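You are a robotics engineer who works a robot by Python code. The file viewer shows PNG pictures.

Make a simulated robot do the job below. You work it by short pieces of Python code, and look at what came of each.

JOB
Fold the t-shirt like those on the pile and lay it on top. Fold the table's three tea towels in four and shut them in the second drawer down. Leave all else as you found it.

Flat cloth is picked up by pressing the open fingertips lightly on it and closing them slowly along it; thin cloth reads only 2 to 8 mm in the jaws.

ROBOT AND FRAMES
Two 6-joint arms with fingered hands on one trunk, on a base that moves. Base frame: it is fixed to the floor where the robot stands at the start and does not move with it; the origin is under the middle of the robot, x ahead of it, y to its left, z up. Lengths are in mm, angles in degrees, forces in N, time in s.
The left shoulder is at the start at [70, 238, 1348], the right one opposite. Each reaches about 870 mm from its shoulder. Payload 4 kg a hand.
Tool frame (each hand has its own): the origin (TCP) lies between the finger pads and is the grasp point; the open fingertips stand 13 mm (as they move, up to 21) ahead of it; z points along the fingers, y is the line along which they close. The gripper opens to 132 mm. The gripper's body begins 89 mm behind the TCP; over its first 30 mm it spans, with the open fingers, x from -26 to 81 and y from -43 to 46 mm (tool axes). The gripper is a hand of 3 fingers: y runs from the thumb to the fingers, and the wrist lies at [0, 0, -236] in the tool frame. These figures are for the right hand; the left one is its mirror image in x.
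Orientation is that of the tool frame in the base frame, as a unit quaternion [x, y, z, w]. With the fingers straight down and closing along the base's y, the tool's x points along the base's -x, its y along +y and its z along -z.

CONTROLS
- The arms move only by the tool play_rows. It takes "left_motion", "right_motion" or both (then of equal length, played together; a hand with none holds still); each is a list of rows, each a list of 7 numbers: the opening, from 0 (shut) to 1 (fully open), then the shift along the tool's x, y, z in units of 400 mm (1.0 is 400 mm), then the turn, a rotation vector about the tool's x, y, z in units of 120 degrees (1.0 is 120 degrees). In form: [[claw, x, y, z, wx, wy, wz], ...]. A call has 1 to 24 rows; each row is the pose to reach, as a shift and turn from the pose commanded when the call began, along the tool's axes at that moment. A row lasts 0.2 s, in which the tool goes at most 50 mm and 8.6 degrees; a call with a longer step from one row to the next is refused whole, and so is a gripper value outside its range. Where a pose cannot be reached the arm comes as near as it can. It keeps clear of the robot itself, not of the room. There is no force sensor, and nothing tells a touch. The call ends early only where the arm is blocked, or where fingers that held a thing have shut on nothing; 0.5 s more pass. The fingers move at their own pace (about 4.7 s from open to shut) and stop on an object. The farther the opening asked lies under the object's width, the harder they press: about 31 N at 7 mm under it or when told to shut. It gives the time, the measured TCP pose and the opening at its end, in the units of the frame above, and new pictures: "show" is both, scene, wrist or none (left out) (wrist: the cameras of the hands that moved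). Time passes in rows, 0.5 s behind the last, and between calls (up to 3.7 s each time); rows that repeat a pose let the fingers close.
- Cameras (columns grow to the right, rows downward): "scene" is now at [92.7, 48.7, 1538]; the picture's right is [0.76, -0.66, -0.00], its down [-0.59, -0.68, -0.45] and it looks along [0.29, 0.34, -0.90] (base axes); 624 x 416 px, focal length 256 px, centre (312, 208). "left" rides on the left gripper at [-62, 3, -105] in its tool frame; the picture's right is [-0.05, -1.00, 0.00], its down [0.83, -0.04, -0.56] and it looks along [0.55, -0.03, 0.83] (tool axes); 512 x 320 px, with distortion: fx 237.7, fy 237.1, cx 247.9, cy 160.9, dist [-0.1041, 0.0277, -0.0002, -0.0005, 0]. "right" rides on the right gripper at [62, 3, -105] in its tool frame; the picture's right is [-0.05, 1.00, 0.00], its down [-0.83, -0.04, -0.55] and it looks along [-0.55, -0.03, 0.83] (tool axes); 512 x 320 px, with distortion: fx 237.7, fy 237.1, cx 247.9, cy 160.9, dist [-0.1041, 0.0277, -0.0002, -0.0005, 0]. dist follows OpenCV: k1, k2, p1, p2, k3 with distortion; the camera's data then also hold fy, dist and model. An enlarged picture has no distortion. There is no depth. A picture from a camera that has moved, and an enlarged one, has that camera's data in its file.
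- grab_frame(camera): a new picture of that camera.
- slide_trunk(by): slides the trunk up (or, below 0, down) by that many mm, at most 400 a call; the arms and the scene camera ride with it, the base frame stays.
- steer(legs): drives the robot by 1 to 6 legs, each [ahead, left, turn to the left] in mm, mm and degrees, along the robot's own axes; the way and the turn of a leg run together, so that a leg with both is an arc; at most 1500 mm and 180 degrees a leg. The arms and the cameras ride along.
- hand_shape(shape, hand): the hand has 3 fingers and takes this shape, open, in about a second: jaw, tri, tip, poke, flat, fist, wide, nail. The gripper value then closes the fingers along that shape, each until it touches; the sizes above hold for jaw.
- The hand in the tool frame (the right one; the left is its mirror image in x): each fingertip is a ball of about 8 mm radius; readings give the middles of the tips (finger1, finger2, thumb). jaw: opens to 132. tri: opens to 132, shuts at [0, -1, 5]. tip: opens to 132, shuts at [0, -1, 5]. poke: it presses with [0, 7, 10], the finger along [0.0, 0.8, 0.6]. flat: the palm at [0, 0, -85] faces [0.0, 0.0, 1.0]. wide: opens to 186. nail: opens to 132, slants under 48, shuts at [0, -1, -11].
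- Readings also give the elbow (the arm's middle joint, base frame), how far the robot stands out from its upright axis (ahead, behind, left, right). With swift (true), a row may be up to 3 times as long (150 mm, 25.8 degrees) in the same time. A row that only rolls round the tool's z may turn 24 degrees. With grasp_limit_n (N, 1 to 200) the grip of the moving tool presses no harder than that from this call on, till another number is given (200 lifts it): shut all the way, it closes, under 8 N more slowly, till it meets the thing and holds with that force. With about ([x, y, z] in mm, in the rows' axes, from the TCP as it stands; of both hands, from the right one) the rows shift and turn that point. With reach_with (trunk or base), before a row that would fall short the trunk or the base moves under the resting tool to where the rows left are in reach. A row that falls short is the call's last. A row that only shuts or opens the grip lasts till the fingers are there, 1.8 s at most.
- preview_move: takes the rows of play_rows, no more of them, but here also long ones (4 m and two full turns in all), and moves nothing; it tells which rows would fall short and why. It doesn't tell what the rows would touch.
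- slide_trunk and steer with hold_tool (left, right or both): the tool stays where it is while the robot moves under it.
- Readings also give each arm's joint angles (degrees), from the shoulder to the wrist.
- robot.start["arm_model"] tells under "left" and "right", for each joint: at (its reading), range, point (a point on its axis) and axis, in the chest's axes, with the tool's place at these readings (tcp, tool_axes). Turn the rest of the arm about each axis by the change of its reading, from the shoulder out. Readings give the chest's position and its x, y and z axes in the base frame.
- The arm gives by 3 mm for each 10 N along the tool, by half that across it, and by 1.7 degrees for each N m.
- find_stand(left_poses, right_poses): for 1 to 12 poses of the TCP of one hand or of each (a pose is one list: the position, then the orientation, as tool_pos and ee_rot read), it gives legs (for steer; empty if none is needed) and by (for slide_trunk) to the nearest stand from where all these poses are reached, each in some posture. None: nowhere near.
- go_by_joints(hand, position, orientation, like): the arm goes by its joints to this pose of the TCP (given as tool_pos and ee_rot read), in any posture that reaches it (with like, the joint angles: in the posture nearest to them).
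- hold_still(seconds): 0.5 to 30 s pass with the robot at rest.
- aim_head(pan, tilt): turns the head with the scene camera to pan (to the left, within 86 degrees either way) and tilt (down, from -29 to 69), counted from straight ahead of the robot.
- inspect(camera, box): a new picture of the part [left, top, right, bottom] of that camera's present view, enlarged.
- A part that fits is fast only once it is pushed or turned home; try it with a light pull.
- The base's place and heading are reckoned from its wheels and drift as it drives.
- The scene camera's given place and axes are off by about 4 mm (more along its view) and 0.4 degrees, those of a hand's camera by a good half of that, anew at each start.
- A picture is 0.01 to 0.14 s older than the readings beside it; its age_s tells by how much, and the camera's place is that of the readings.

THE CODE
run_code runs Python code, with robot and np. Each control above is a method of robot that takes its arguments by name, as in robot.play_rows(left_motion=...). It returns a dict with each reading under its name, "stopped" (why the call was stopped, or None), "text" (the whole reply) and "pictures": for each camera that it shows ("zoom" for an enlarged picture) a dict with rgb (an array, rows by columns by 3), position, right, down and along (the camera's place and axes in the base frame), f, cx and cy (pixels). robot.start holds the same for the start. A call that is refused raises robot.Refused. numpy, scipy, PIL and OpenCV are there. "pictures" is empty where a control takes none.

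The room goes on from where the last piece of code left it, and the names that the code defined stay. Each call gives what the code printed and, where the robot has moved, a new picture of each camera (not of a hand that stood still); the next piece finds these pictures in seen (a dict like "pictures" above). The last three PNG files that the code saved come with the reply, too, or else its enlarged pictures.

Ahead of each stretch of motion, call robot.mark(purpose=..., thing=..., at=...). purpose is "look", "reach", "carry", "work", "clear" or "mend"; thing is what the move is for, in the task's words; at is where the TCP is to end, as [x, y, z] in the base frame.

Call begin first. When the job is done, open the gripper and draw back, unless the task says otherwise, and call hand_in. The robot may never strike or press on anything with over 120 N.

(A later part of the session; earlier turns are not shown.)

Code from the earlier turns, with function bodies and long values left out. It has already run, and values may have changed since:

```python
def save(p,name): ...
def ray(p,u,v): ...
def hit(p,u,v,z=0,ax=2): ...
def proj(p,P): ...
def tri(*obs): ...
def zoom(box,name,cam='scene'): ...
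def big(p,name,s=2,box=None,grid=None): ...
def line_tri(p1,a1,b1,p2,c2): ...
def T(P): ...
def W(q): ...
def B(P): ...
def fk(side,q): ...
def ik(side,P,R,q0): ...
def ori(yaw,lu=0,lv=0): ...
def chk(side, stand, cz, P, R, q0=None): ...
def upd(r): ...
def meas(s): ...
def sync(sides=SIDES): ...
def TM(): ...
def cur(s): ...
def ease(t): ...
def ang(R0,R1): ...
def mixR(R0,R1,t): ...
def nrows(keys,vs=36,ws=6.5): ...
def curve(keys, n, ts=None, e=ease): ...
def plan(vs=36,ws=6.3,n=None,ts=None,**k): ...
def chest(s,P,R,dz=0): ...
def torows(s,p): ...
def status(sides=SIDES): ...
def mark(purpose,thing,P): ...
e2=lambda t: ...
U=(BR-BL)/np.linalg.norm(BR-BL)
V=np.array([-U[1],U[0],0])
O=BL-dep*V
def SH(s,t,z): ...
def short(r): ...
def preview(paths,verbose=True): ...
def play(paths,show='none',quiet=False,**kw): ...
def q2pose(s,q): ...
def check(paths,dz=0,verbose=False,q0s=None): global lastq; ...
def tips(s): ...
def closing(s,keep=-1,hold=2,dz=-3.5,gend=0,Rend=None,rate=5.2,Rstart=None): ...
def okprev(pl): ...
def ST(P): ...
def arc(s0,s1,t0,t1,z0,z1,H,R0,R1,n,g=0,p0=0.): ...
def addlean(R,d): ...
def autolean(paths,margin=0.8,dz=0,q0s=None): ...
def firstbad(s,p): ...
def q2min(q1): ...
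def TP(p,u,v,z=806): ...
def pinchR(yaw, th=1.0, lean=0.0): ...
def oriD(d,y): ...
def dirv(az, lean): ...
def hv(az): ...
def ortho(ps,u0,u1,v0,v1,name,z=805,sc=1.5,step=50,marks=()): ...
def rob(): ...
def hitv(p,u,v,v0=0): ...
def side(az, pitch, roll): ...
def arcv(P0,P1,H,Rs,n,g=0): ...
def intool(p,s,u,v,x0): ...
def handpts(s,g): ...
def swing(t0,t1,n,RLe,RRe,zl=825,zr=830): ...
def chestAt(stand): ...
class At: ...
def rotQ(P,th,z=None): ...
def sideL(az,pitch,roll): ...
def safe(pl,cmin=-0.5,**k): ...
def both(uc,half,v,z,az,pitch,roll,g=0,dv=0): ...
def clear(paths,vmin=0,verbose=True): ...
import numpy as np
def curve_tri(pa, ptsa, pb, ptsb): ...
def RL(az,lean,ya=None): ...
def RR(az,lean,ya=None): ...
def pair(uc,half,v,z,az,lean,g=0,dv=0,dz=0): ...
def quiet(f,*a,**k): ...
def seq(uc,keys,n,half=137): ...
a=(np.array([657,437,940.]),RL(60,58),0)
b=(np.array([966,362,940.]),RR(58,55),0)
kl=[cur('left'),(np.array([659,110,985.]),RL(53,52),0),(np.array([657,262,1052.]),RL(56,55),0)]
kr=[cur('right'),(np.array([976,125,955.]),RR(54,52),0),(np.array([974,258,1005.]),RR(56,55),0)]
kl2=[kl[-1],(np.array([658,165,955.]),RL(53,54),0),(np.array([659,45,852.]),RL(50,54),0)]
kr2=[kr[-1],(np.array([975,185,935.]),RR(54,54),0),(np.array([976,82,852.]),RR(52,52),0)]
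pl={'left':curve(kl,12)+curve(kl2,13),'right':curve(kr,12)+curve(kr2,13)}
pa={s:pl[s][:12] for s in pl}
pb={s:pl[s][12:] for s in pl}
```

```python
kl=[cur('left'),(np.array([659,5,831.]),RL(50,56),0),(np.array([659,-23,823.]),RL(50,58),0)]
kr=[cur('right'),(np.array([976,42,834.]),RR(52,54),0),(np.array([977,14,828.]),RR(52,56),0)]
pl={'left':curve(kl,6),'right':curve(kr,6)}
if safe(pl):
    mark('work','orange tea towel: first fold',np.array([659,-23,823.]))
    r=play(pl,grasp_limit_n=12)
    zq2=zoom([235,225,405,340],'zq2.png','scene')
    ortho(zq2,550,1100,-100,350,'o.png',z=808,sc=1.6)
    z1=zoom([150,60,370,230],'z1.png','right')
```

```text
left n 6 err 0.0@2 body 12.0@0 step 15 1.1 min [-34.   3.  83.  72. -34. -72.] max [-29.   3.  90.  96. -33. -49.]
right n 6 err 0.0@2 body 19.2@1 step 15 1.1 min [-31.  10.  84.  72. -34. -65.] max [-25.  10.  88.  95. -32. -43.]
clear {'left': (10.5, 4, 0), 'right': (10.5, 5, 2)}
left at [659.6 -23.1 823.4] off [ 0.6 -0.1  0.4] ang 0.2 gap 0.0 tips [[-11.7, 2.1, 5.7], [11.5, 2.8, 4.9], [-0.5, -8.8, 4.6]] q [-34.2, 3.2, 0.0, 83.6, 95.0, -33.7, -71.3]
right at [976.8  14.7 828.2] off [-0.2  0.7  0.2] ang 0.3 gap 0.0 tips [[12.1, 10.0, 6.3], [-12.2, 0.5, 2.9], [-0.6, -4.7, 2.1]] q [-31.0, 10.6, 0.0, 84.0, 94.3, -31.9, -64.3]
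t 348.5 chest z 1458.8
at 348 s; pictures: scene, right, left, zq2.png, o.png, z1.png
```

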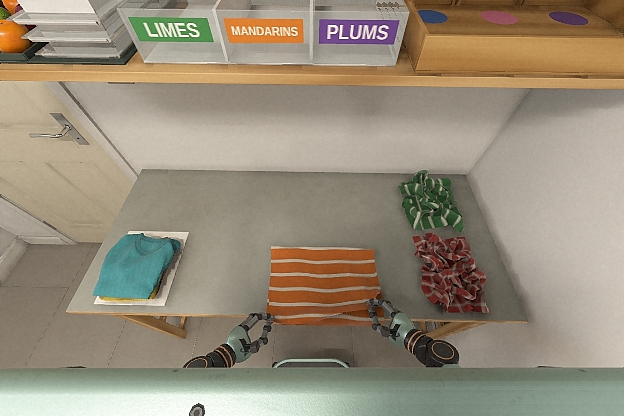

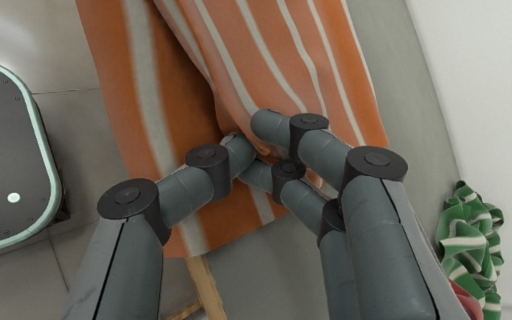

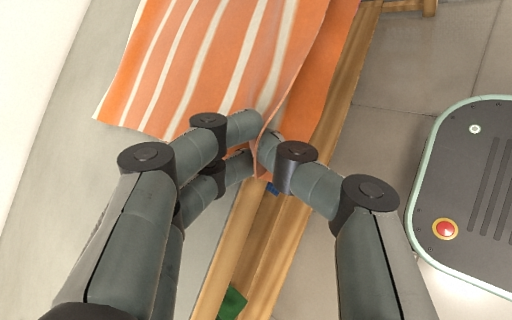

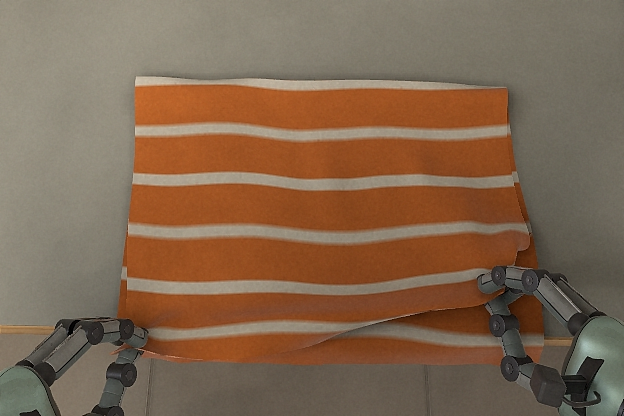

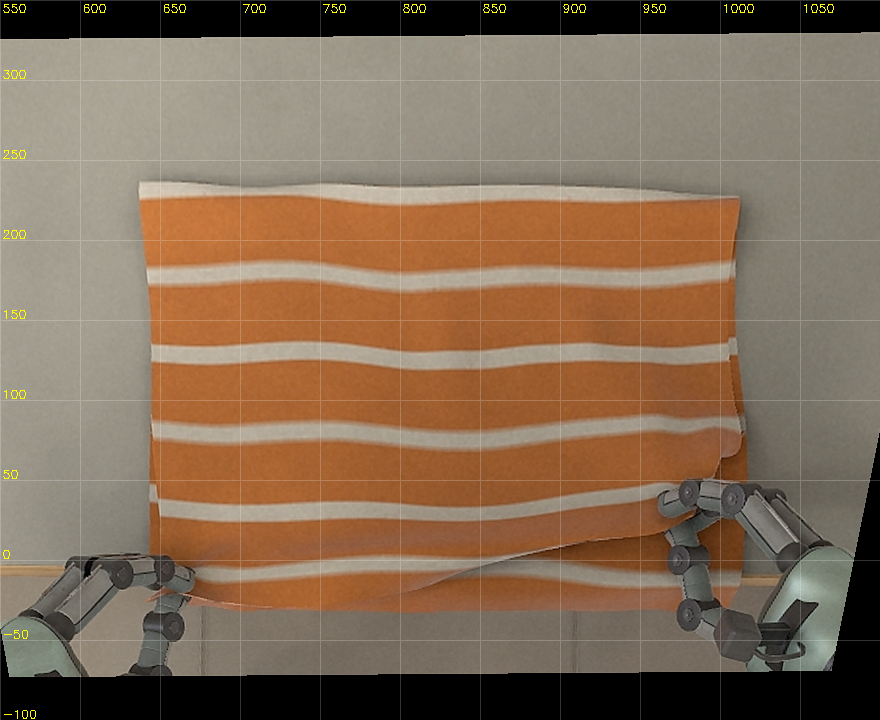

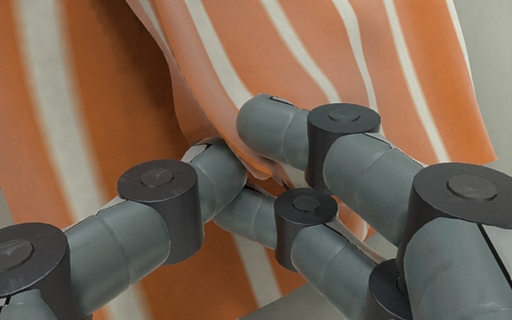

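```python
K1=(np.array([977,32,856.]),oriD(dirv(195,18),hv(96)),0)
K2=(np.array([977,57,823.]),oriD(dirv(175,16),hv(95)),0)
pa=curve([cur('right'),(np.array([977,26,850.]),mixR(cur('right')[1],K1[1],0.55),0),K1],9)
pb=curve([K1,K2],4)
pl={'right':pa+pb}
if safe(pl):
    mark('mend','orange tea towel: untuck the corner',K2[0])
    r=play({'right':pa},grasp_limit_n=12)
    zq2=zoom([335,270,410,335],'zq2.png','scene')
    z1=zoom([100,30,400,260],'z1.png','right')
    z2=zoom([180,0,400,140],'z2.png','left')
```

```text
right n 13 err 0.0@2 body 11.5@12 step 12 7.0 min [-31.   2.  87.  19. -90. -53.] max [ -8.  12. 100.  83. -33.  -7.]
clear {'right': (5.3, 12, 1)}
right at [976.3  33.3 856. ] off [-0.7  1.3  0. ] ang 0.3 gap 0.0 tips [[12.1, 10.0, 6.3], [-12.2, -0.1, 2.2], [-0.1, -5.5, 2.3]] q [-9.5, 3.6, 0.0, 94.6, 20.9, -89.5, -6.3]
t 350.7 chest z 1458.8
at 351 s; pictures: scene, right, zq2.png, z1.png, z2.png
```

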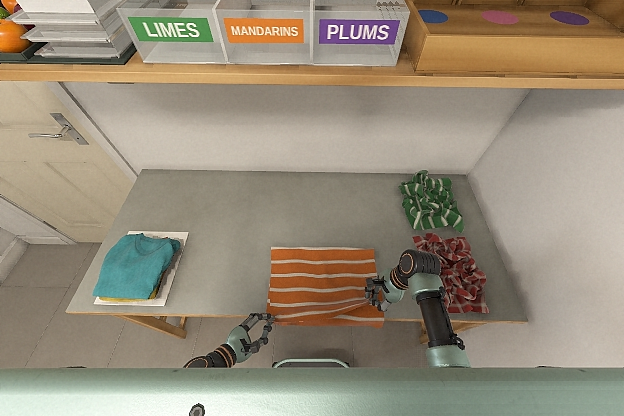

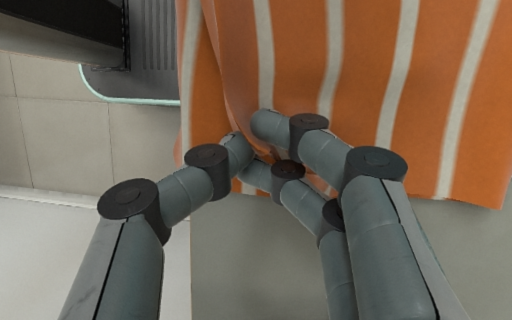

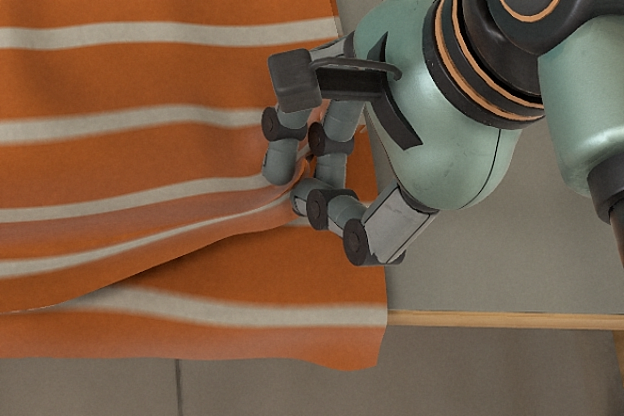

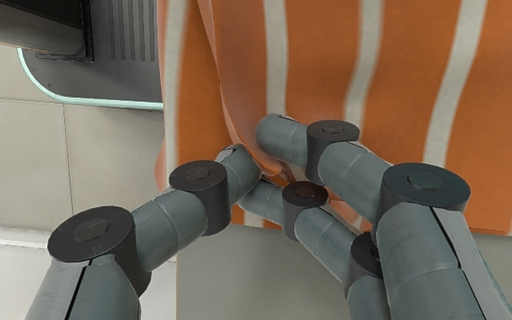

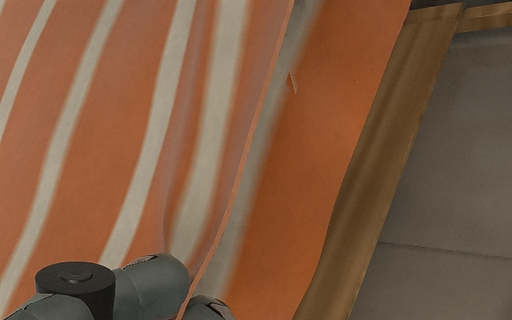

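```python
K2=(np.array([977,62,823.]),oriD(dirv(172,16),hv(95)),0)
pb=curve([cur('right'),(np.array([977,46,836.]),mixR(K1[1],K2[1],0.5),0),K2],5)
if safe({'right':pb}):
    r=play({'right':pb},grasp_limit_n=12)
    zq2=zoom([335,265,410,330],'zq2.png','scene')
    z1=zoom([100,30,400,260],'z1.png','right')
```

```text
right n 5 err 0.0@3 body 11.6@4 step 11 1.7 min [ -9.   2.  87.  18. -88.  -8.] max [ -8.   3.  93.  21. -78.  -7.]
clear {'right': (5.5, 4, 1)}
right at [974.8  62.5 823.5] off [-2.2  0.5  0.5] ang 0.2 gap 0.0 tips [[11.8, 9.2, 6.7], [-11.6, -0.3, 2.2], [-0.1, -5.5, 2.3]] q [-7.9, 2.2, 0.0, 87.4, 18.6, -77.8, -7.5]
t 352.1 chest z 1458.8
at 352 s; pictures: scene, right, zq2.png, z1.png
```

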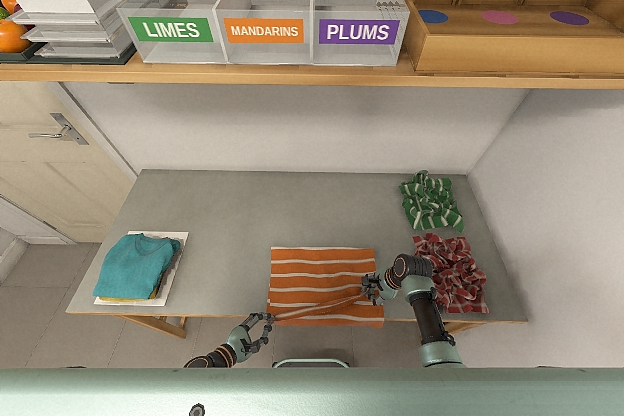

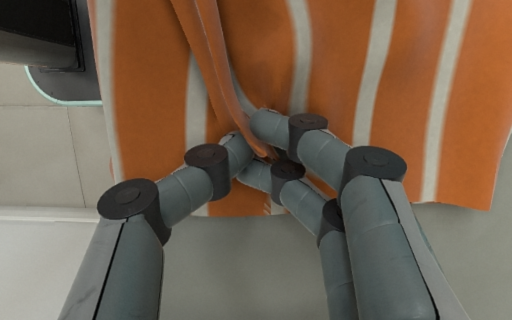

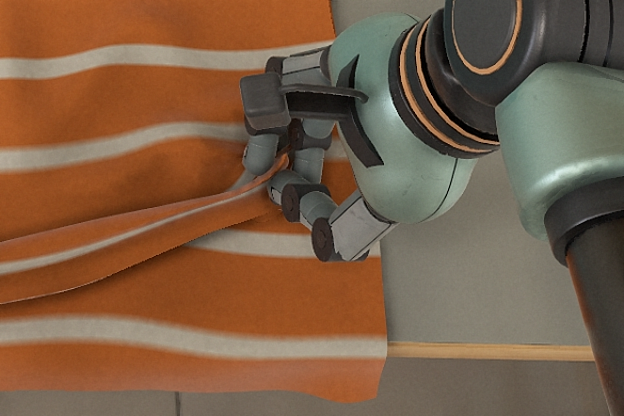

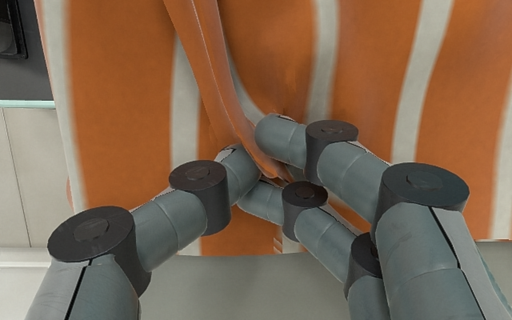

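```python
def Rm(R): return R.as_matrix() if hasattr(R,'as_matrix') else np.array(R)
def from_thumb(Pt,R,g): return (np.array(Pt,float)-Rm(R)@np.array([0,-(g/2+9),4.]),R,g)
c=cur('right'); t0=c[0]+Rm(c[1])@np.array([0,-6,2.3]); print(t0)
R3=oriD(dirv(125,26),hv(92))
rows=[]
path=[((972,54,816),0.2,5),((973,49,813.5),0.45,11),((974,41,812.5),0.7,17),((975,30,812.5),0.9,22),((977,17,812.5),1,26),((979,3,812.5),1,28),((981,-10,812.5),1,28),((982,-22,812),1,28),((984,-36,820),1,30),((988,-52,845),1,34)]
for Pt,k,g in path: rows.append(from_thumb(Pt,mixR(c[1],R3,k),g))
print([np.round(x[0]).tolist() for x in rows])
pl={'right':rows}
if safe(pl):
    r=play(pl)
    zq2=zoom([235,225,405,340],'zq2.png','scene')
```

```text
[976.8  56.1 820.4]
[[973.0, 65.0, 821.0], [974.0, 62.0, 820.0], [975.0, 57.0, 821.0], [977.0, 48.0, 823.0], [979.0, 36.0, 824.0], [981.0, 23.0, 824.0], [983.0, 10.0, 824.0], [984.0, -2.0, 824.0], [986.0, -15.0, 832.0], [991.0, -29.0, 858.0]]
right n 10 err 0.0@8 body 10.8@0 step 30 4.8 min [-38.   2.  89.  18. -73.  -7.] max [-10.   5. 111.  22. -50.  -5.]
clear {'right': (2.6, 2, 2)}
right at [990.  -29.1 858.1] off [-0.7  0.1  0.3] ang 0.2 gap 34.0 tips [[12.2, 25.2, 5.5], [-12.3, 24.7, 4.4], [0.0, -26.2, 4.1]] q [-37.5, 5.3, 0.0, 111.4, 21.4, -53.1, -4.7]
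t 354.7 chest z 1458.8
at 355 s; pictures: scene, right, zq2.png
```

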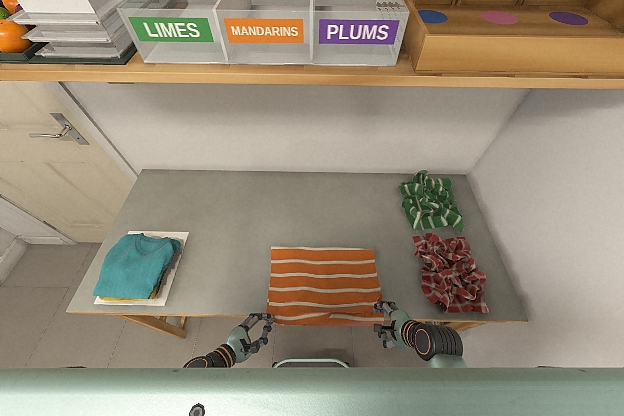

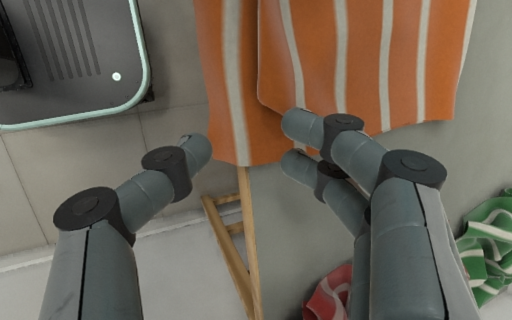

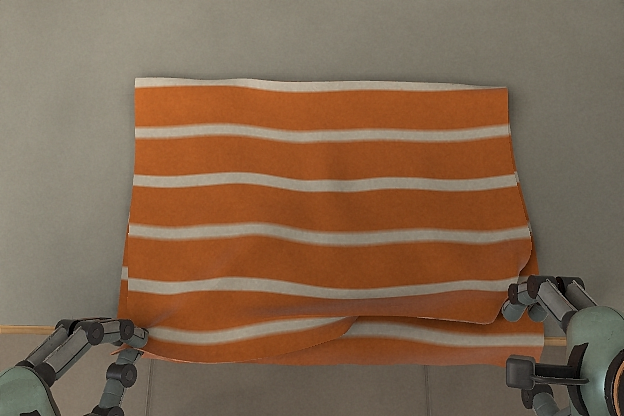

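```python
zq3=zoom([320,280,395,330],'zq3.png','scene')
z1=zoom([200,0,400,170],'z1.png','right')
ortho(zq3,820,1060,-60,110,'o.png',z=812,sc=4,step=20)
```

```text
at 355 s; pictures: zq3.png, z1.png, o.png
```

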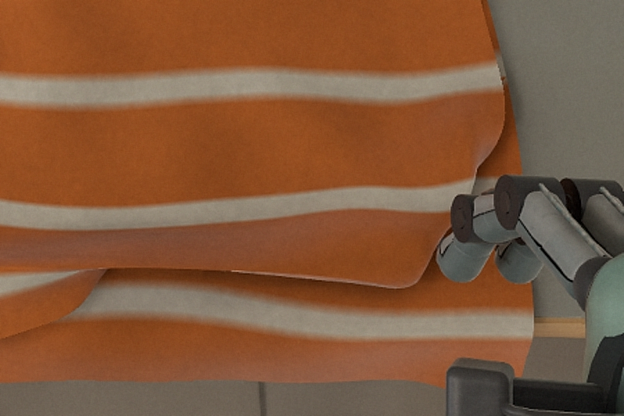

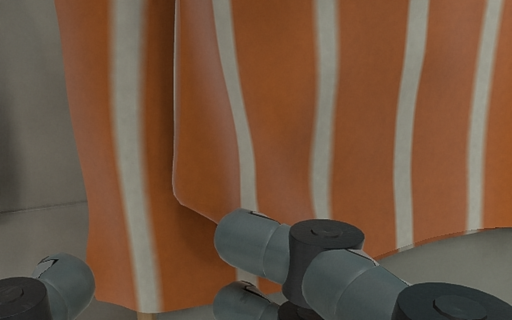

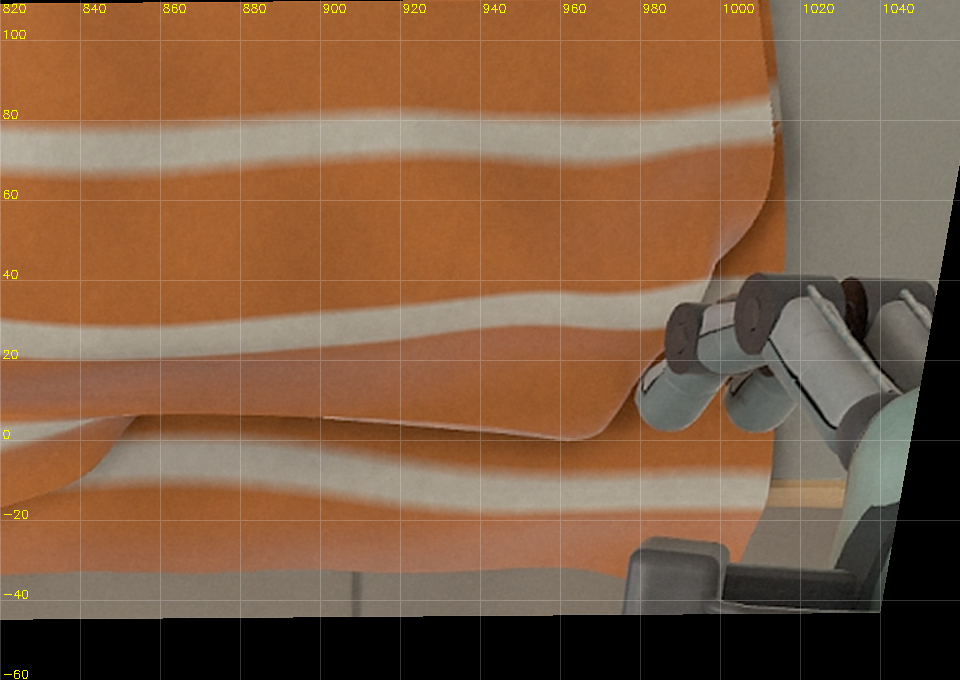

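```python
za=zoom([360,300,405,330],'za.png','scene')
zb=zoom([180,110,300,185],'zb.png','right')
print(np.round(Rm(side(155,12,-110)),2)); print(np.round(Rm(sideL(155,12,-110)),2))
ps=robot.grab_frame(camera='scene')['pictures']['scene']
ze=zoom([50,160,545,335],'ze.png','scene'); print(ze['rgb'].shape)
```

```text
[[-0.3 -0.3 -0.9]
 [-0.9 -0.2  0.4]
 [-0.3  0.9 -0.2]]
[[-0.3  0.3  0.9]
 [ 0.9 -0.2  0.4]
 [ 0.3  0.9 -0.2]]
(416, 624, 3)
at 355 s; pictures: za.png, zb.png, ze.png
```

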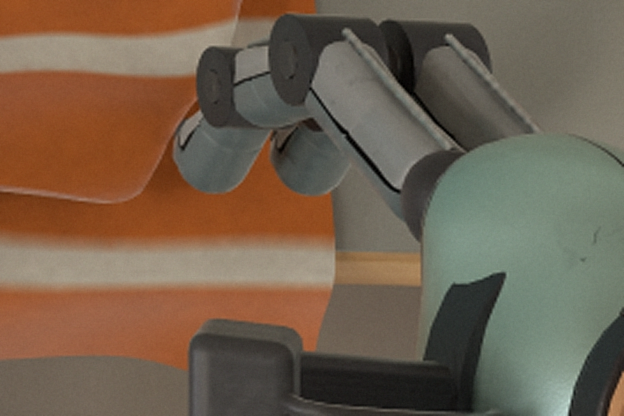

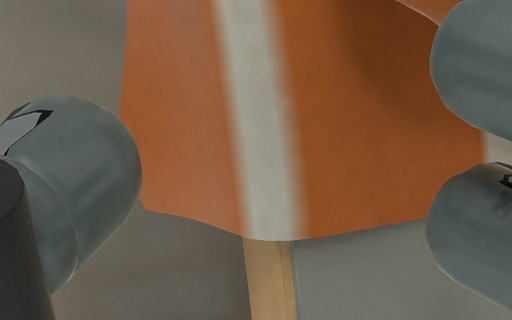

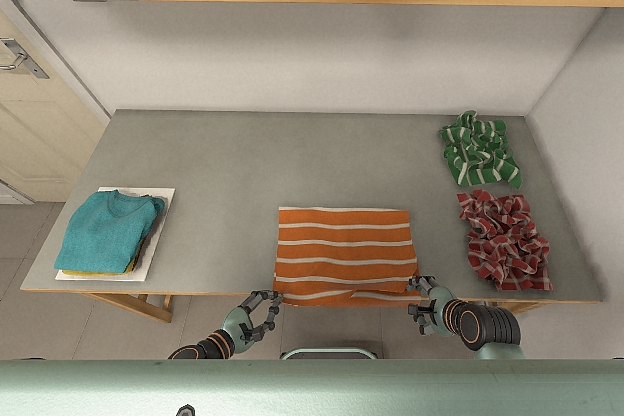

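```python
print('za',TP(za,380,252,802),'zb',TP(zb,294,280,802))
print('tri edge/stripe',T(tri((za,334,252),(zb,291,240))[0]))
for p in [(20,289),(117,109),(524,115),(602,301)]: print(TP(ze,p[0],p[1],802))
zc=zoom([55,290,115,330],'zc.png','scene'); zd=zoom([480,295,540,335],'zd.png','scene')
zf=zoom([150,130,330,320],'zf.png','left')
import types
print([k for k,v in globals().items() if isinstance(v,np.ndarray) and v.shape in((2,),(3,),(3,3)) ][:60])
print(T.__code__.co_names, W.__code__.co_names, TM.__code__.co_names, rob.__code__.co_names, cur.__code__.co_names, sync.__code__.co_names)
```

```text
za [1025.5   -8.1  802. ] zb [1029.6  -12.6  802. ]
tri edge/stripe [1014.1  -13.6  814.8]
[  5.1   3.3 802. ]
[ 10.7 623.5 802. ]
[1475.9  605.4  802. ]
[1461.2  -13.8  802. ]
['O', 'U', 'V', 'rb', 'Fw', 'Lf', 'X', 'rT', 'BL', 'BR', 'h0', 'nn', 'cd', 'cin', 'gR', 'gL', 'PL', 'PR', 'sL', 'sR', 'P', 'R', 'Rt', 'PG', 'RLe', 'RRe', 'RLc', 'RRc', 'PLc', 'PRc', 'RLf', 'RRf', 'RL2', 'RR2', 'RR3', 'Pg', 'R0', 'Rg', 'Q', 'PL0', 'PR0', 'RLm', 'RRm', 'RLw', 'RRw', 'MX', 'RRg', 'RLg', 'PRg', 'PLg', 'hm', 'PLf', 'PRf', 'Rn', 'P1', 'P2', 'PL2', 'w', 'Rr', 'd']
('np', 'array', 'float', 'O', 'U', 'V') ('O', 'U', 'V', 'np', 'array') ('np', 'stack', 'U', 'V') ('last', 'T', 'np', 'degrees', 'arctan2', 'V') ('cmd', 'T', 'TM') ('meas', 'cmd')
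at 355 s; pictures: zc.png, zd.png, zf.png
```

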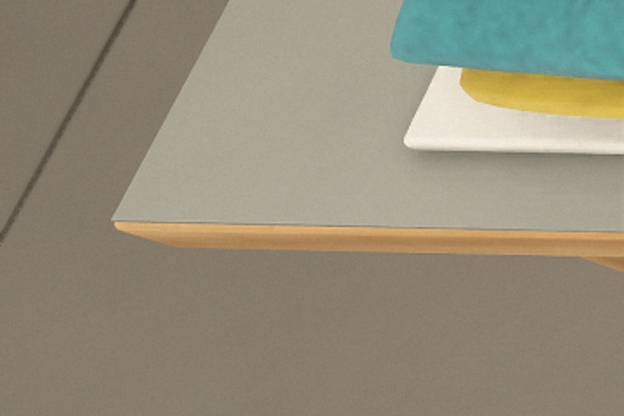

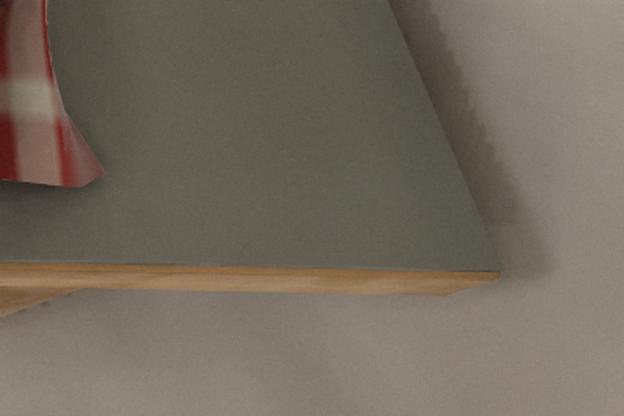

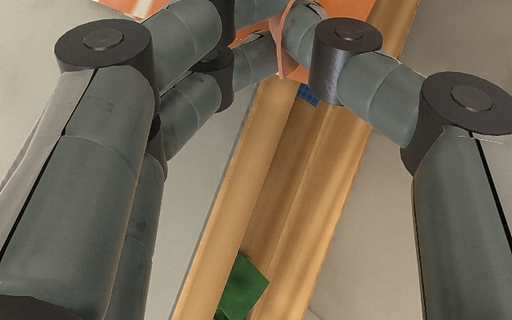

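```python
print(TP(zf,174,318,802),TP(zf,240,125,802), TP(zc,112,219,802), TP(zd,500,271,802))
print(O,U,V)
def reframe(pL,pR,u0=None):
    # two table-frame points on the front edge; u0: table-frame u of left end
    global O,U,V
    A=W([pL[0],pL[1],0]); B=W([pR[0],pR[1],0])
    Un=(B-A)/np.linalg.norm(B-A); 
    On=A-Un*(pL[0]-(0 if u0 is None else u0))
    n=len(U); Vn=np.array([-Un[1],Un[0],0.])
    O=On[:len(O)].copy(); U=Un[:n].copy(); V=Vn[:n].copy()
Oold,Uold,Vold=O.copy(),U.copy(),V.copy()
reframe((3,1.5),(1463,-14.5),2)
print(O,U,V,rob())
print(TP(za,380,252,802),TP(zb,294,280,802),TP(zf,174,318,802),TP(zf,240,125,802))
print('R corner', T(tri((zq3,525,378),(zb,143,209))[0]), tri((zq3,525,378),(zb,143,209))[1])
print(cur('left')[0],cur('right')[0])
```

```text
[546.3 -10.2 802. ] [623.   -8.4 802. ] [  3.6   5.4 802. ] [1463.2  -13.2  802. ]
[ -750.2 -1009.8     0. ] [-0.1  1.   0. ] [-1.  -0.1  0. ]
[ -751.9 -1008.      0. ] [-0.1  1.   0. ] [-1.  -0.1  0. ] (np.float64(792.2308967012244), np.float64(-301.0546266517606), np.float64(1.0477250029186678))
[1023.6    1.6  802. ] [1027.7   -2.8  802. ] [544.4  -5.7 802. ] [621.1  -3.1 802. ]
R corner [989.5 -35.5 865.1] [4.2130439741976655, 4.21304397419768]
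[657.2 -17.3 823. ] [988.9 -19.9 857.8]
at 355 s; pictures: none, as the robot has not moved
```

```python
for z in (770,780,790,800): print(z,TP(zb,143,209,z),TP(zb,122,100,z))
print(TP(zb,268,240,807))
RgR=side(152,18,-112); RgL=sideL(152,18,-112)
PR=np.array([995,-20,796.]); PL=np.array([658,-20,796.])
for cz in (1459,1400,1360):
    with At((792,-301,1,cz)):
        pl={'left':[(PL-Rm(RgL)[:,2]*d,RgL,46) for d in (60,30,0)],'right':[(PR-Rm(RgR)[:,2]*d,RgR,46) for d in (60,30,0)]}
        print(cz); check(pl); clear(pl)
```

```text
770 [1018.  -24.  770.] [994.5 -24.8 770. ]
780 [1014.8  -25.7  780. ] [992.5 -26.4 780. ]
790 [1011.6  -27.3  790. ] [990.5 -28.  790. ]
800 [1008.5  -28.9  800. ] [988.5 -29.6 800. ]
[1016.7   -8.5  807. ]
1459
left n 3 err 0.0@2 body 18.7@2 step 30 0.0 min [ -19.    9.   46.  108.  -69. -165.] max [ -13.   16.   53.  113.  -67. -163.]
right n 3 err 0.0@1 body 25.7@2 step 30 0.0 min [ -15.   16.   38.  116.  -76. -169.] max [ -10.   22.   42.  120.  -73. -168.]
clear {'left': (4.4, 2, 2), 'right': (4.4, 2, 2)}
1400
left n 3 err 0.0@1 body 21.0@2 step 30 0.0 min [ -30.   12.   71.  105.  -63. -152.] max [ -24.   19.   75.  113.  -62. -151.]
right n 3 err 0.0@0 body 29.7@2 step 30 0.0 min [ -29.   20.   66.  116.  -67. -157.] max [ -24.   28.   68.  125.  -65. -155.]
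clear {'left': (4.4, 2, 2), 'right': (4.4, 2, 2)}
1360
left n 3 err 0.0@0 body 23.1@2 step 30 0.0 min [ -35.   14.   84.  104.  -59. -146.] max [ -30.   23.   87.  114.  -59. -143.]
right n 3 err 0.0@0 body 33.2@2 step 30 0.0 min [ -36.   24.   79.  118.  -62. -153.] max [ -30.   32.   80.  129.  -61. -148.]
clear {'left': (4.4, 2, 2), 'right': (4.4, 2, 2)}
at 355 s; pictures: none, as the robot has not moved
```

```python
PR=np.array([997,-23,795.]); PL=np.array([657,-23,795.])
preR=PR-Rm(RgR)[:,2]*55; preL=PL-Rm(RgL)[:,2]*55
cl=cur('left'); cr=cur('right')
A1=(np.array([660,18,846.]),cl[1],0); A2=(np.array([663,52,840.]),cl[1],0)
zl_=Rm(cl[1])[:,2]
pa=curve([cl,A1,A2],4)
pa+=[(A2[0]+np.array([0,0,1.]),cl[1],6),(A2[0]+np.array([0,0,3.]),cl[1],12),(A2[0]-zl_*6+np.array([0,0,4.]),cl[1],18)]
pa+=curve([pa[-1],(A2[0]-zl_*45+np.array([0,0,6.]),mixR(cl[1],RgL,0.2),30),(np.array([606,-35,850.]),mixR(cl[1],RgL,0.7),42),(preL,RgL,46)],11)
pb=curve([cr,(np.array([1030,-52,850.]),mixR(cr[1],RgR,0.55),42),(preR,RgR,46)],18)
pl={'left':pa,'right':pb}
if safe(pl):
    mark('mend','orange tea towel: take the lower hem by its corners',PR)
    r=play(pl)
    zq2=zoom([235,235,405,350],'zq2.png','scene')
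```

```text
left n 18 err 0.0@14 body 11.6@3 step 22 9.1 min [ -34.    2.   52.   81.  -69. -164.] max [-18.  16.  89. 117. -34. -55.]
right n 18 err 0.0@15 body 16.0@0 step 7 6.2 min [ -45.    7.   41.   24.  -76. -168.] max [-15.  24. 111. 123. -28.  -8.]
clear {'left': (20.1, 0, 2), 'right': (31.6, 17, 2)}
at 355 s; pictures: none, as the robot has not moved
```

```python
pa=pa[:7]+curve([pa[6],(A2[0]-zl_*45+np.array([0,0,6.]),mixR(cl[1],RgL,0.25),30),(np.array([606,-35,850.]),mixR(cl[1],RgL,0.68),42),(preL,RgL,46)],13)
pb=curve([cr,(np.array([1030,-52,850.]),mixR(cr[1],RgR,0.55),42),(preR,RgR,46)],20)
pl={'left':pa,'right':pb}
if safe(pl):
    mark('mend','orange tea towel: take the lower hem by its corners',PR)
    r=play(pl)
    zq2=zoom([235,235,405,350],'zq2.png','scene')
```

```text
left n 20 err 0.0@17 body 11.6@3 step 22 7.7 min [ -34.    2.   52.   81.  -69. -164.] max [-18.  16.  89. 117. -34. -55.]
right n 20 err 0.0@17 body 15.8@0 step 6 5.6 min [ -45.    7.   41.   24.  -76. -168.] max [-15.  24. 111. 123. -28.  -7.]
clear {'left': (20.1, 0, 2), 'right': (31.6, 19, 2)}
left at [610.9 -47.2 812.3] off [0.1 0.3 0.3] ang 0.4 gap 44.0 tips [[-12.0, 29.9, 4.9], [12.8, 29.9, 5.1], [0.1, -32.7, 4.0]] q [-18.3, 15.1, 0.0, 52.4, 113.0, -69.1, -164.1]
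right at [1042.7  -46.6  812.6] off [-0.5  1.   0.6] ang 0.3 gap 44.4 tips [[11.9, 30.2, 5.5], [-11.8, 29.5, 6.0], [0.0, -31.9, 3.6]] q [-14.7, 21.7, 0.0, 41.1, 120.2, -76.2, -168.6]
t 359.3 chest z 1458.8
at 359 s; pictures: scene, right, left, zq2.png
```

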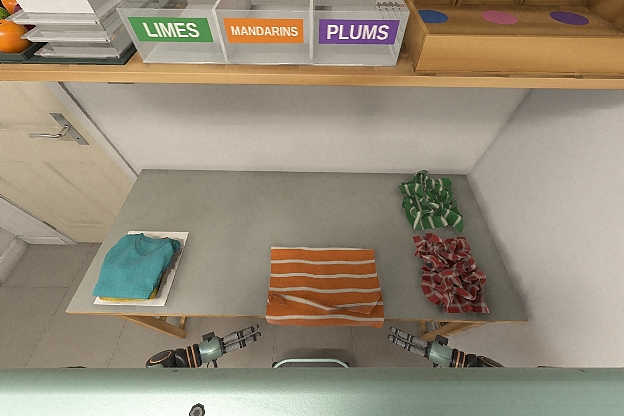

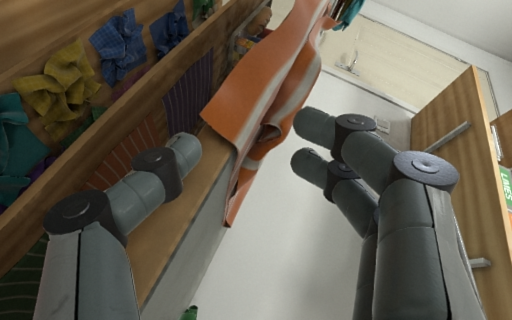

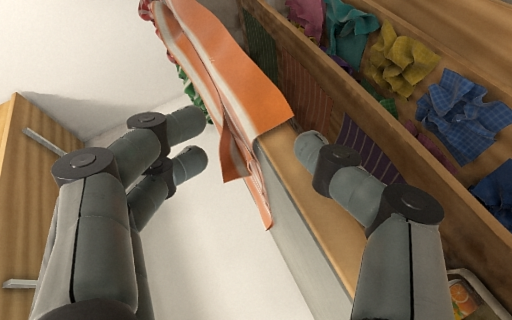

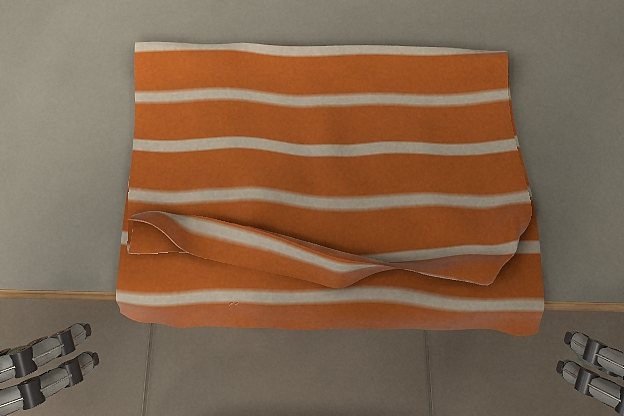

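```python
z1=zoom([160,70,288,150],'z1.png','right'); z2=zoom([220,85,348,165],'z2.png','left')
z3=zoom([255,305,395,335],'z3.png','scene'); print(z3['rgb'].shape)
pr_=seen['right']; pl_=seen['left']
for a in [(538,332),(541,328)]:
    P,e=tri((zq2,*a),(pr_,199,114)); print(T(P),e)
for a in [(122,315),(126,320)]:
    P,e=tri((zq2,*a),(pl_,293,115)); print(T(P),e)
```

```text
(416, 624, 3)
[1013.7  -16.8  767.1] [0.524690801264687, 0.524690801264908]
[1015.   -15.   767.5] [1.6483491393553587, 1.6483491393553087]
[643.4 -10.7 767.2] [1.0542686848964673, 1.05426868489658]
[645.2 -12.8 766.7] [1.7344723550265124, 1.7344723550264263]
at 359 s; pictures: z1.png, z2.png, z3.png
```

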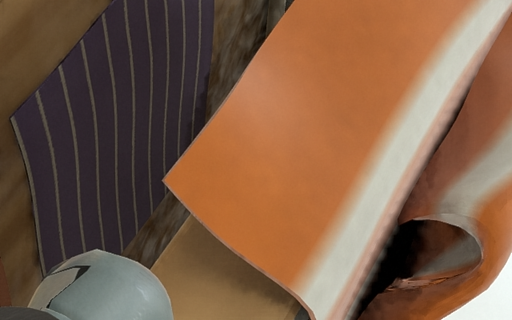

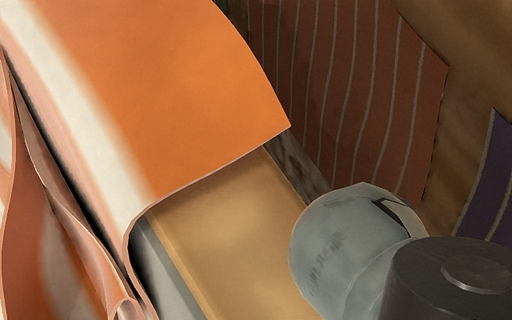

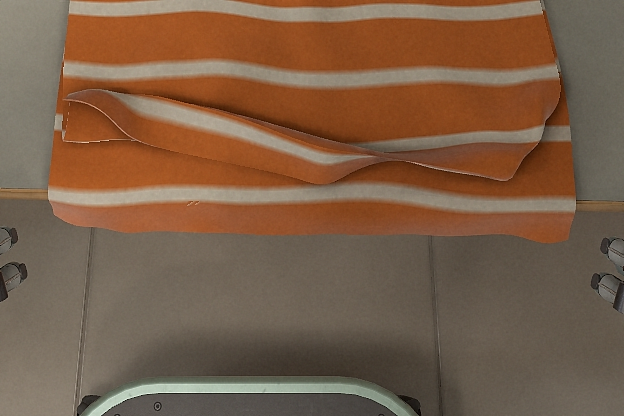

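```python
def onplane_v(p,x,y,v0):
    o,d=ray(p,x,y); o=T(o); d=T(np.array(ray(p,x,y)[0])+np.array(ray(p,x,y)[1]))-o
    t=(v0-o[1])/d[1]; return o+t*d
def onplane_u(p,x,y,u0):
    o,d=ray(p,x,y); o=T(o); d=T(np.array(ray(p,x,y)[0])+np.array(ray(p,x,y)[1]))-o
    t=(u0-o[0])/d[0]; return o+t*d
print('cams',T(z1['position']),T(z2['position']))
print('top edge L', TP(z2,135,232,802),TP(z2,190,315,802))
print('top edge R', TP(pr_,232,150,802),TP(pr_,143,310,802))
for v0 in (0,-3):
    print(v0,'bottom L',onplane_v(z2,265,148,v0),onplane_v(z2,305,203,v0),'bottom R',onplane_v(z1,150,270,v0),onplane_v(z1,188,218,v0))
for u0 in (641,644):
    print('L edge',[np.round(onplane_u(z2,x,y,u0)).tolist() for x,y in [(290,125),(220,165),(150,203),(130,235)]])
for u0 in (1013,1016):
    print('R edge',[np.round(onplane_u(z1,x,y,u0)).tolist() for x,y in [(164,181),(225,243),(290,292),(312,315)]])
print([ (s,np.round(np.array(tips(s)),1).tolist()) for s in ('left','right')])
```

```text
cams [1108.1 -148.4  825.9] [ 544.8 -148.9  825.1]
top edge L [638.1  -9.6 802. ] [614.8 -15.1 802. ]
top edge R [1033.2  -23.2  802. ] [1130.1   -9.4  802. ]
0 bottom L [649.4   0.  768.9] [633.7   0.  769. ] bottom R [1022.7    0.   769.3] [1008.2    0.   769.3]
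-3 bottom L [647.3  -3.  770.1] [631.9  -3.  770.1] bottom R [1024.4   -3.   770.5] [1010.2   -3.   770.5]
L edge [[641.0, -15.0, 768.0], [641.0, -13.0, 783.0], [641.0, -12.0, 797.0], [641.0, -5.0, 802.0]]
L edge [[644.0, -11.0, 766.0], [644.0, -9.0, 781.0], [644.0, -7.0, 796.0], [644.0, -0.0, 802.0]]
R edge [[1013.0, -15.0, 767.0], [1013.0, -5.0, 780.0], [1013.0, 1.0, 795.0], [1013.0, 5.0, 800.0]]
R edge [[1016.0, -19.0, 769.0], [1016.0, -9.0, 781.0], [1016.0, -4.0, 795.0], [1016.0, 0.0, 801.0]]
[('left', [[631.7, -61.6, 832.8], [623.7, -39.9, 841.7], [600.2, -38.7, 782.3]]), ('right', [[1021.2, -60.5, 833.3], [1029.0, -39.5, 841.0], [1053.3, -38.6, 783.4]])]
at 359 s; pictures: none, as the robot has not moved
```

```python
def scoop(s,ut,sgn,v0=0,zb=755,pre=None,n0=3,R1=None,R2=None):
    f=side if s=='right' else sideL
    R1=f(152,19,-124) if R1 is None else R1; R2=f(152,19,-114) if R2 is None else R2
    c=cur(s)
    k0=from_thumb((ut+sgn*30,v0-16,zb+3),mixR(c[1],R1,0.7),44)
    k1=from_thumb((ut+sgn*2,v0-2.5,zb),R1,44)
    rows=curve([c,k0,k1],n0+3)
    for (v,z,g,k) in [(-4,zb+4,43,0),(-6.5,763,40,0.1),(-10,770,35,0.25),(-14,777,30,0.45),(-18,783,25,0.65),(-20,786,20,0.85),(-21,787,15,1),(-21,787.5,10,1),(-21,788,5,1),(-21,788,0,1),(-21,788,0,1),(-21,788,0,1)]:
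        rows.append(from_thumb((ut,v0+v,z),mixR(R1,R2,k),g))
    return rows
pl={'left':scoop('left',660,-1),'right':scoop('right',997,1,v0=-1)}
check(pl); clear(pl); print(okprev(pl))
print([np.round(x[0]).tolist() for x in pl['right']])
```

```text
left n 18 err 12.3@5 body 17.2@6 step 15 2.9 min [ -16.    8.   44.  103.  -69. -172.] max [ -13.   14.   54.  112.  -63. -164.]
right n 18 err 18.1@5 body 25.0@6 step 15 2.9 min [ -15.   16.   37.  110.  -77. -172.] max [ -12.   21.   47.  119.  -66. -167.]
clear {'left': (1.4, 7, 2), 'right': (2.1, 7, 2)}
left hand would fall short: row 3, 4, 5, 6, 7, 8 (row 3: joint 6 at its end (1 is at the shoulder); short by 7.0 mm and 1.0 degrees; another posture of the arm reaches the last pose; with reach_with the robot looks for a place from which the rows are in reach)
right hand would fall short: row 2, 3, 4, 5, 6, 7, 8, 9 (row 2: joint 6 at its end (1 is at the shoulder); short by 8.0 mm and 1.0 degrees; another posture of the arm reaches the last pose; with reach_with the robot looks for a place from which the rows are in reach)
left fingertips at the last pose, as now bent (base frame): [[-782.0, -
False
[[1039.0, -44.0, 804.0], [1031.0, -38.0, 795.0], [1021.0, -32.0, 787.0], [1009.0, -25.0, 783.0], [996.0, -20.0, 781.0], [987.0, -17.0, 781.0], [985.0, -18.0, 784.0], [986.0, -20.0, 787.0], [987.0, -22.0, 793.0], [989.0, -24.0, 798.0], [990.0, -27.0, 802.0], [992.0, -27.0, 804.0], [993.0, -27.0, 803.0], [994.0, -27.0, 801.0], [995.0, -26.0, 799.0], [996.0, -26.0, 797.0], [996.0, -26.0, 797.0], [996.0, -26.0, 797.0]]
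at 359 s; pictures: scene
```

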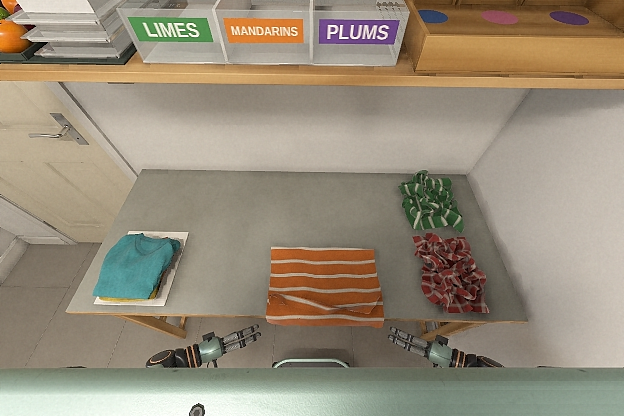

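```python
with At((792,-301,1,1379)):
    ok=check(pl)
if ok:
    r=upd(robot.slide_trunk(by=-80,hold_tool='both')); sync(); status()
    pl={'left':scoop('left',660,-1),'right':scoop('right',997,1,v0=-1)}
    if safe(pl):
        r=play(pl,grasp_limit_n=12)
        z1=zoom([160,70,352,190],'z1.png','right'); z2=zoom([160,70,352,190],'z2.png','left')
```

```text
left n 18 err 0.0@4 body 19.7@6 step 15 2.9 min [ -31.   10.   75.  101.  -62. -160.] max [ -25.   19.   83.  112.  -59. -146.]
right n 18 err 0.0@4 body 29.4@5 step 15 2.9 min [ -31.   20.   69.  114.  -66. -164.] max [ -25.   28.   78.  125.  -61. -152.]
left at [611.7 -48.  812.8] off [0. 0. 0.] ang 0.0 gap 44.0 tips [[-12.0, 29.9, 4.9], [12.8, 29.9, 5.1], [0.1, -32.7, 4.0]] q [-32.6, 20.6, 0.0, 81.8, 113.3, -61.0, -148.8]
right at [1043.1  -47.   812.9] off [0. 0. 0.] ang 0.0 gap 44.4 tips [[11.9, 30.2, 5.5], [-11.8, 29.5, 6.0], [0.0, -31.9, 3.6]] q [-32.6, 29.6, 0.0, 74.5, 126.3, -64.7, -154.7]
t 361.0 chest z 1379.0
left n 18 err 0.0@0 body 19.7@6 step 15 2.8 min [ -31.   11.   75.  102.  -62. -159.] max [ -25.   19.   83.  112.  -59. -146.]
right n 18 err 0.0@0 body 29.3@5 step 15 2.9 min [ -31.   20.   69.  114.  -66. -164.] max [ -25.   28.   78.  124.  -61. -152.]
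clear {'left': (1.4, 7, 2), 'right': (2.1, 7, 2)}
left at [660.4 -24.  796.8] off [-0.3  0.8 -0.3] ang 0.2 gap 0.0 tips [[-12.5, 5.0, 6.9], [11.2, 6.1, 6.8], [-0.3, -8.3, 4.7]] q [-28.5, 12.7, 0.0, 80.3, 103.1, -59.3, -147.3]
right at [996.1 -25.6 796.2] off [-0.2  0.1 -0.9] ang 0.3 gap 0.0 tips [[12.4, 4.6, 6.2], [-12.4, 6.0, 7.1], [-0.9, -7.2, 4.9]] q [-28.8, 22.7, 0.0, 75.1, 116.5, -61.8, -152.9]
t 365.1 chest z 1379.4
at 365 s; pictures: scene, right, left, z1.png, z2.png
```

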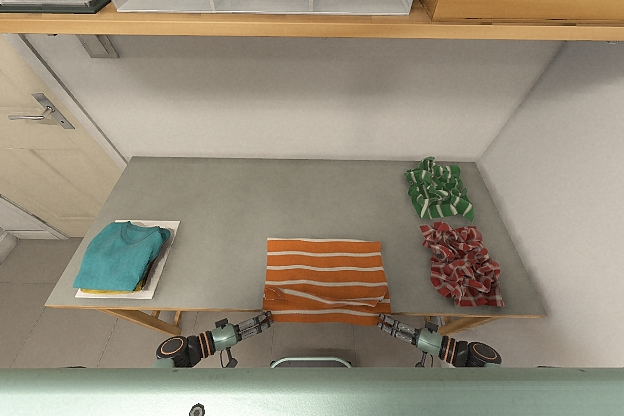

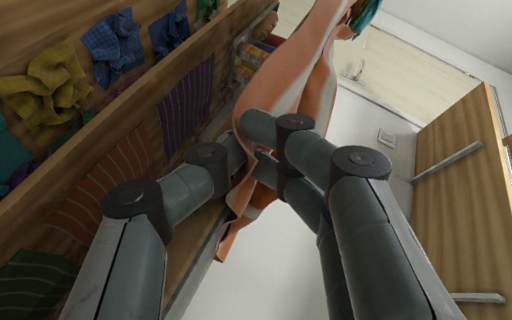

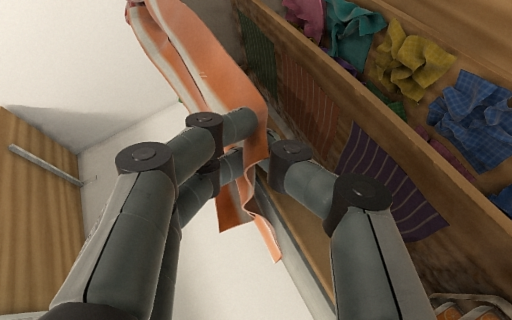

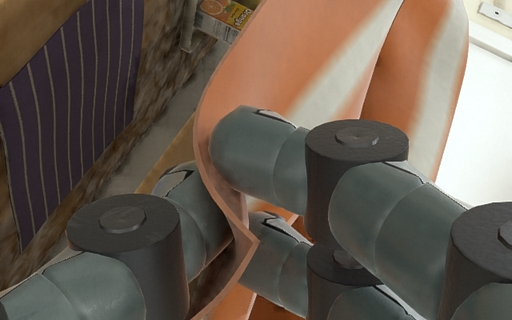

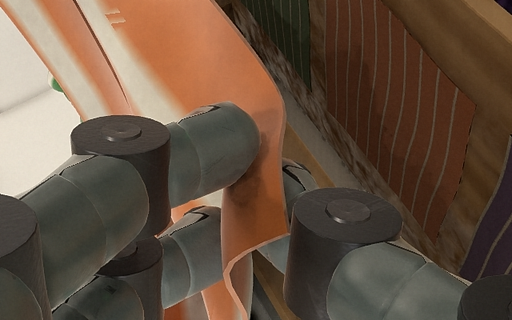

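```python
def pairS(uc,half,v,z,az,pitch,roll,g=0,dv=0,dz=0):
    return (np.array([uc-half,v-dv,z-dz],float),sideL(az,pitch,roll),g),(np.array([uc+half,v+dv,z+dz],float),side(az,pitch,roll),g)
def both_to(keys,n,ts=None):
    return {'left':curve([cur('left')]+[k[0] for k in keys],n,ts),'right':curve([cur('right')]+[k[1] for k in keys],n,ts)}
pl=both_to([pairS(822,165,-32,870,150,26,-70)],7)
if safe(pl):
    mark('mend','orange tea towel: hang it out and lay it anew',np.array([490,-350,950.]))
    r=play(pl,grasp_limit_n=12)
    if not r['bad']:
        r=upd(robot.steer(legs=[[-335,130,-1.0]])); sync(); print(r['stopped'],rob()); status()
        zq2=zoom([200,210,425,360],'zq2.png','scene')
```

```text
left n 7 err 0.0@1 body 22.3@0 step 13 8.1 min [ -41.   13.   83.   91.  -58. -141.] max [-30.  18. 107. 102. -50. -81.]
right n 7 err 0.0@0 body 32.4@0 step 13 8.1 min [ -44.   23.   78.  110.  -60. -147.] max [-31.  31. 104. 116. -44. -89.]
clear {'left': (10.3, 0, 0), 'right': (11.0, 0, 1)}
left at [656.6 -31.2 869.4] off [-0.4  0.8 -0.6] ang 0.4 gap 0.0 tips [[-11.6, 3.6, 5.8], [12.0, 4.8, 6.4], [-0.2, -6.8, 5.2]] q [-40.5, 18.1, 0.0, 107.1, 90.5, -49.8, -80.2]
right at [986.8 -32.  869.4] off [-0.2  0.  -0.6] ang 0.2 gap 0.0 tips [[11.8, 4.1, 6.2], [-12.0, 4.5, 6.2], [-0.9, -7.2, 4.9]] q [-43.4, 31.5, 0.0, 103.6, 110.1, -44.6, -89.4]
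t 367.3 chest z 1379.4
None (np.float64(666.8576645009085), np.float64(-650.391788499231), np.float64(-0.45227499708133223))
left at [ 535.5 -377.4  869.6] off [0. 0. 0.] ang 0.0 gap 0.0 tips [[-11.6, 3.6, 5.8], [12.0, 4.8, 6.4], [-0.2, -6.8, 5.2]] q [-40.5, 18.0, 0.0, 107.0, 90.7, -49.8, -80.5]
right at [ 865.1 -387.8  869.7] off [0. 0. 0.] ang 0.0 gap 0.0 tips [[11.8, 4.1, 6.2], [-12.0, 4.5, 6.2], [-0.9, -7.2, 4.9]] q [-43.4, 31.4, 0.0, 103.6, 110.2, -44.7, -89.6]
t 370.5 chest z 1379.4
at 371 s; pictures: scene, right, left, zq2.png
```

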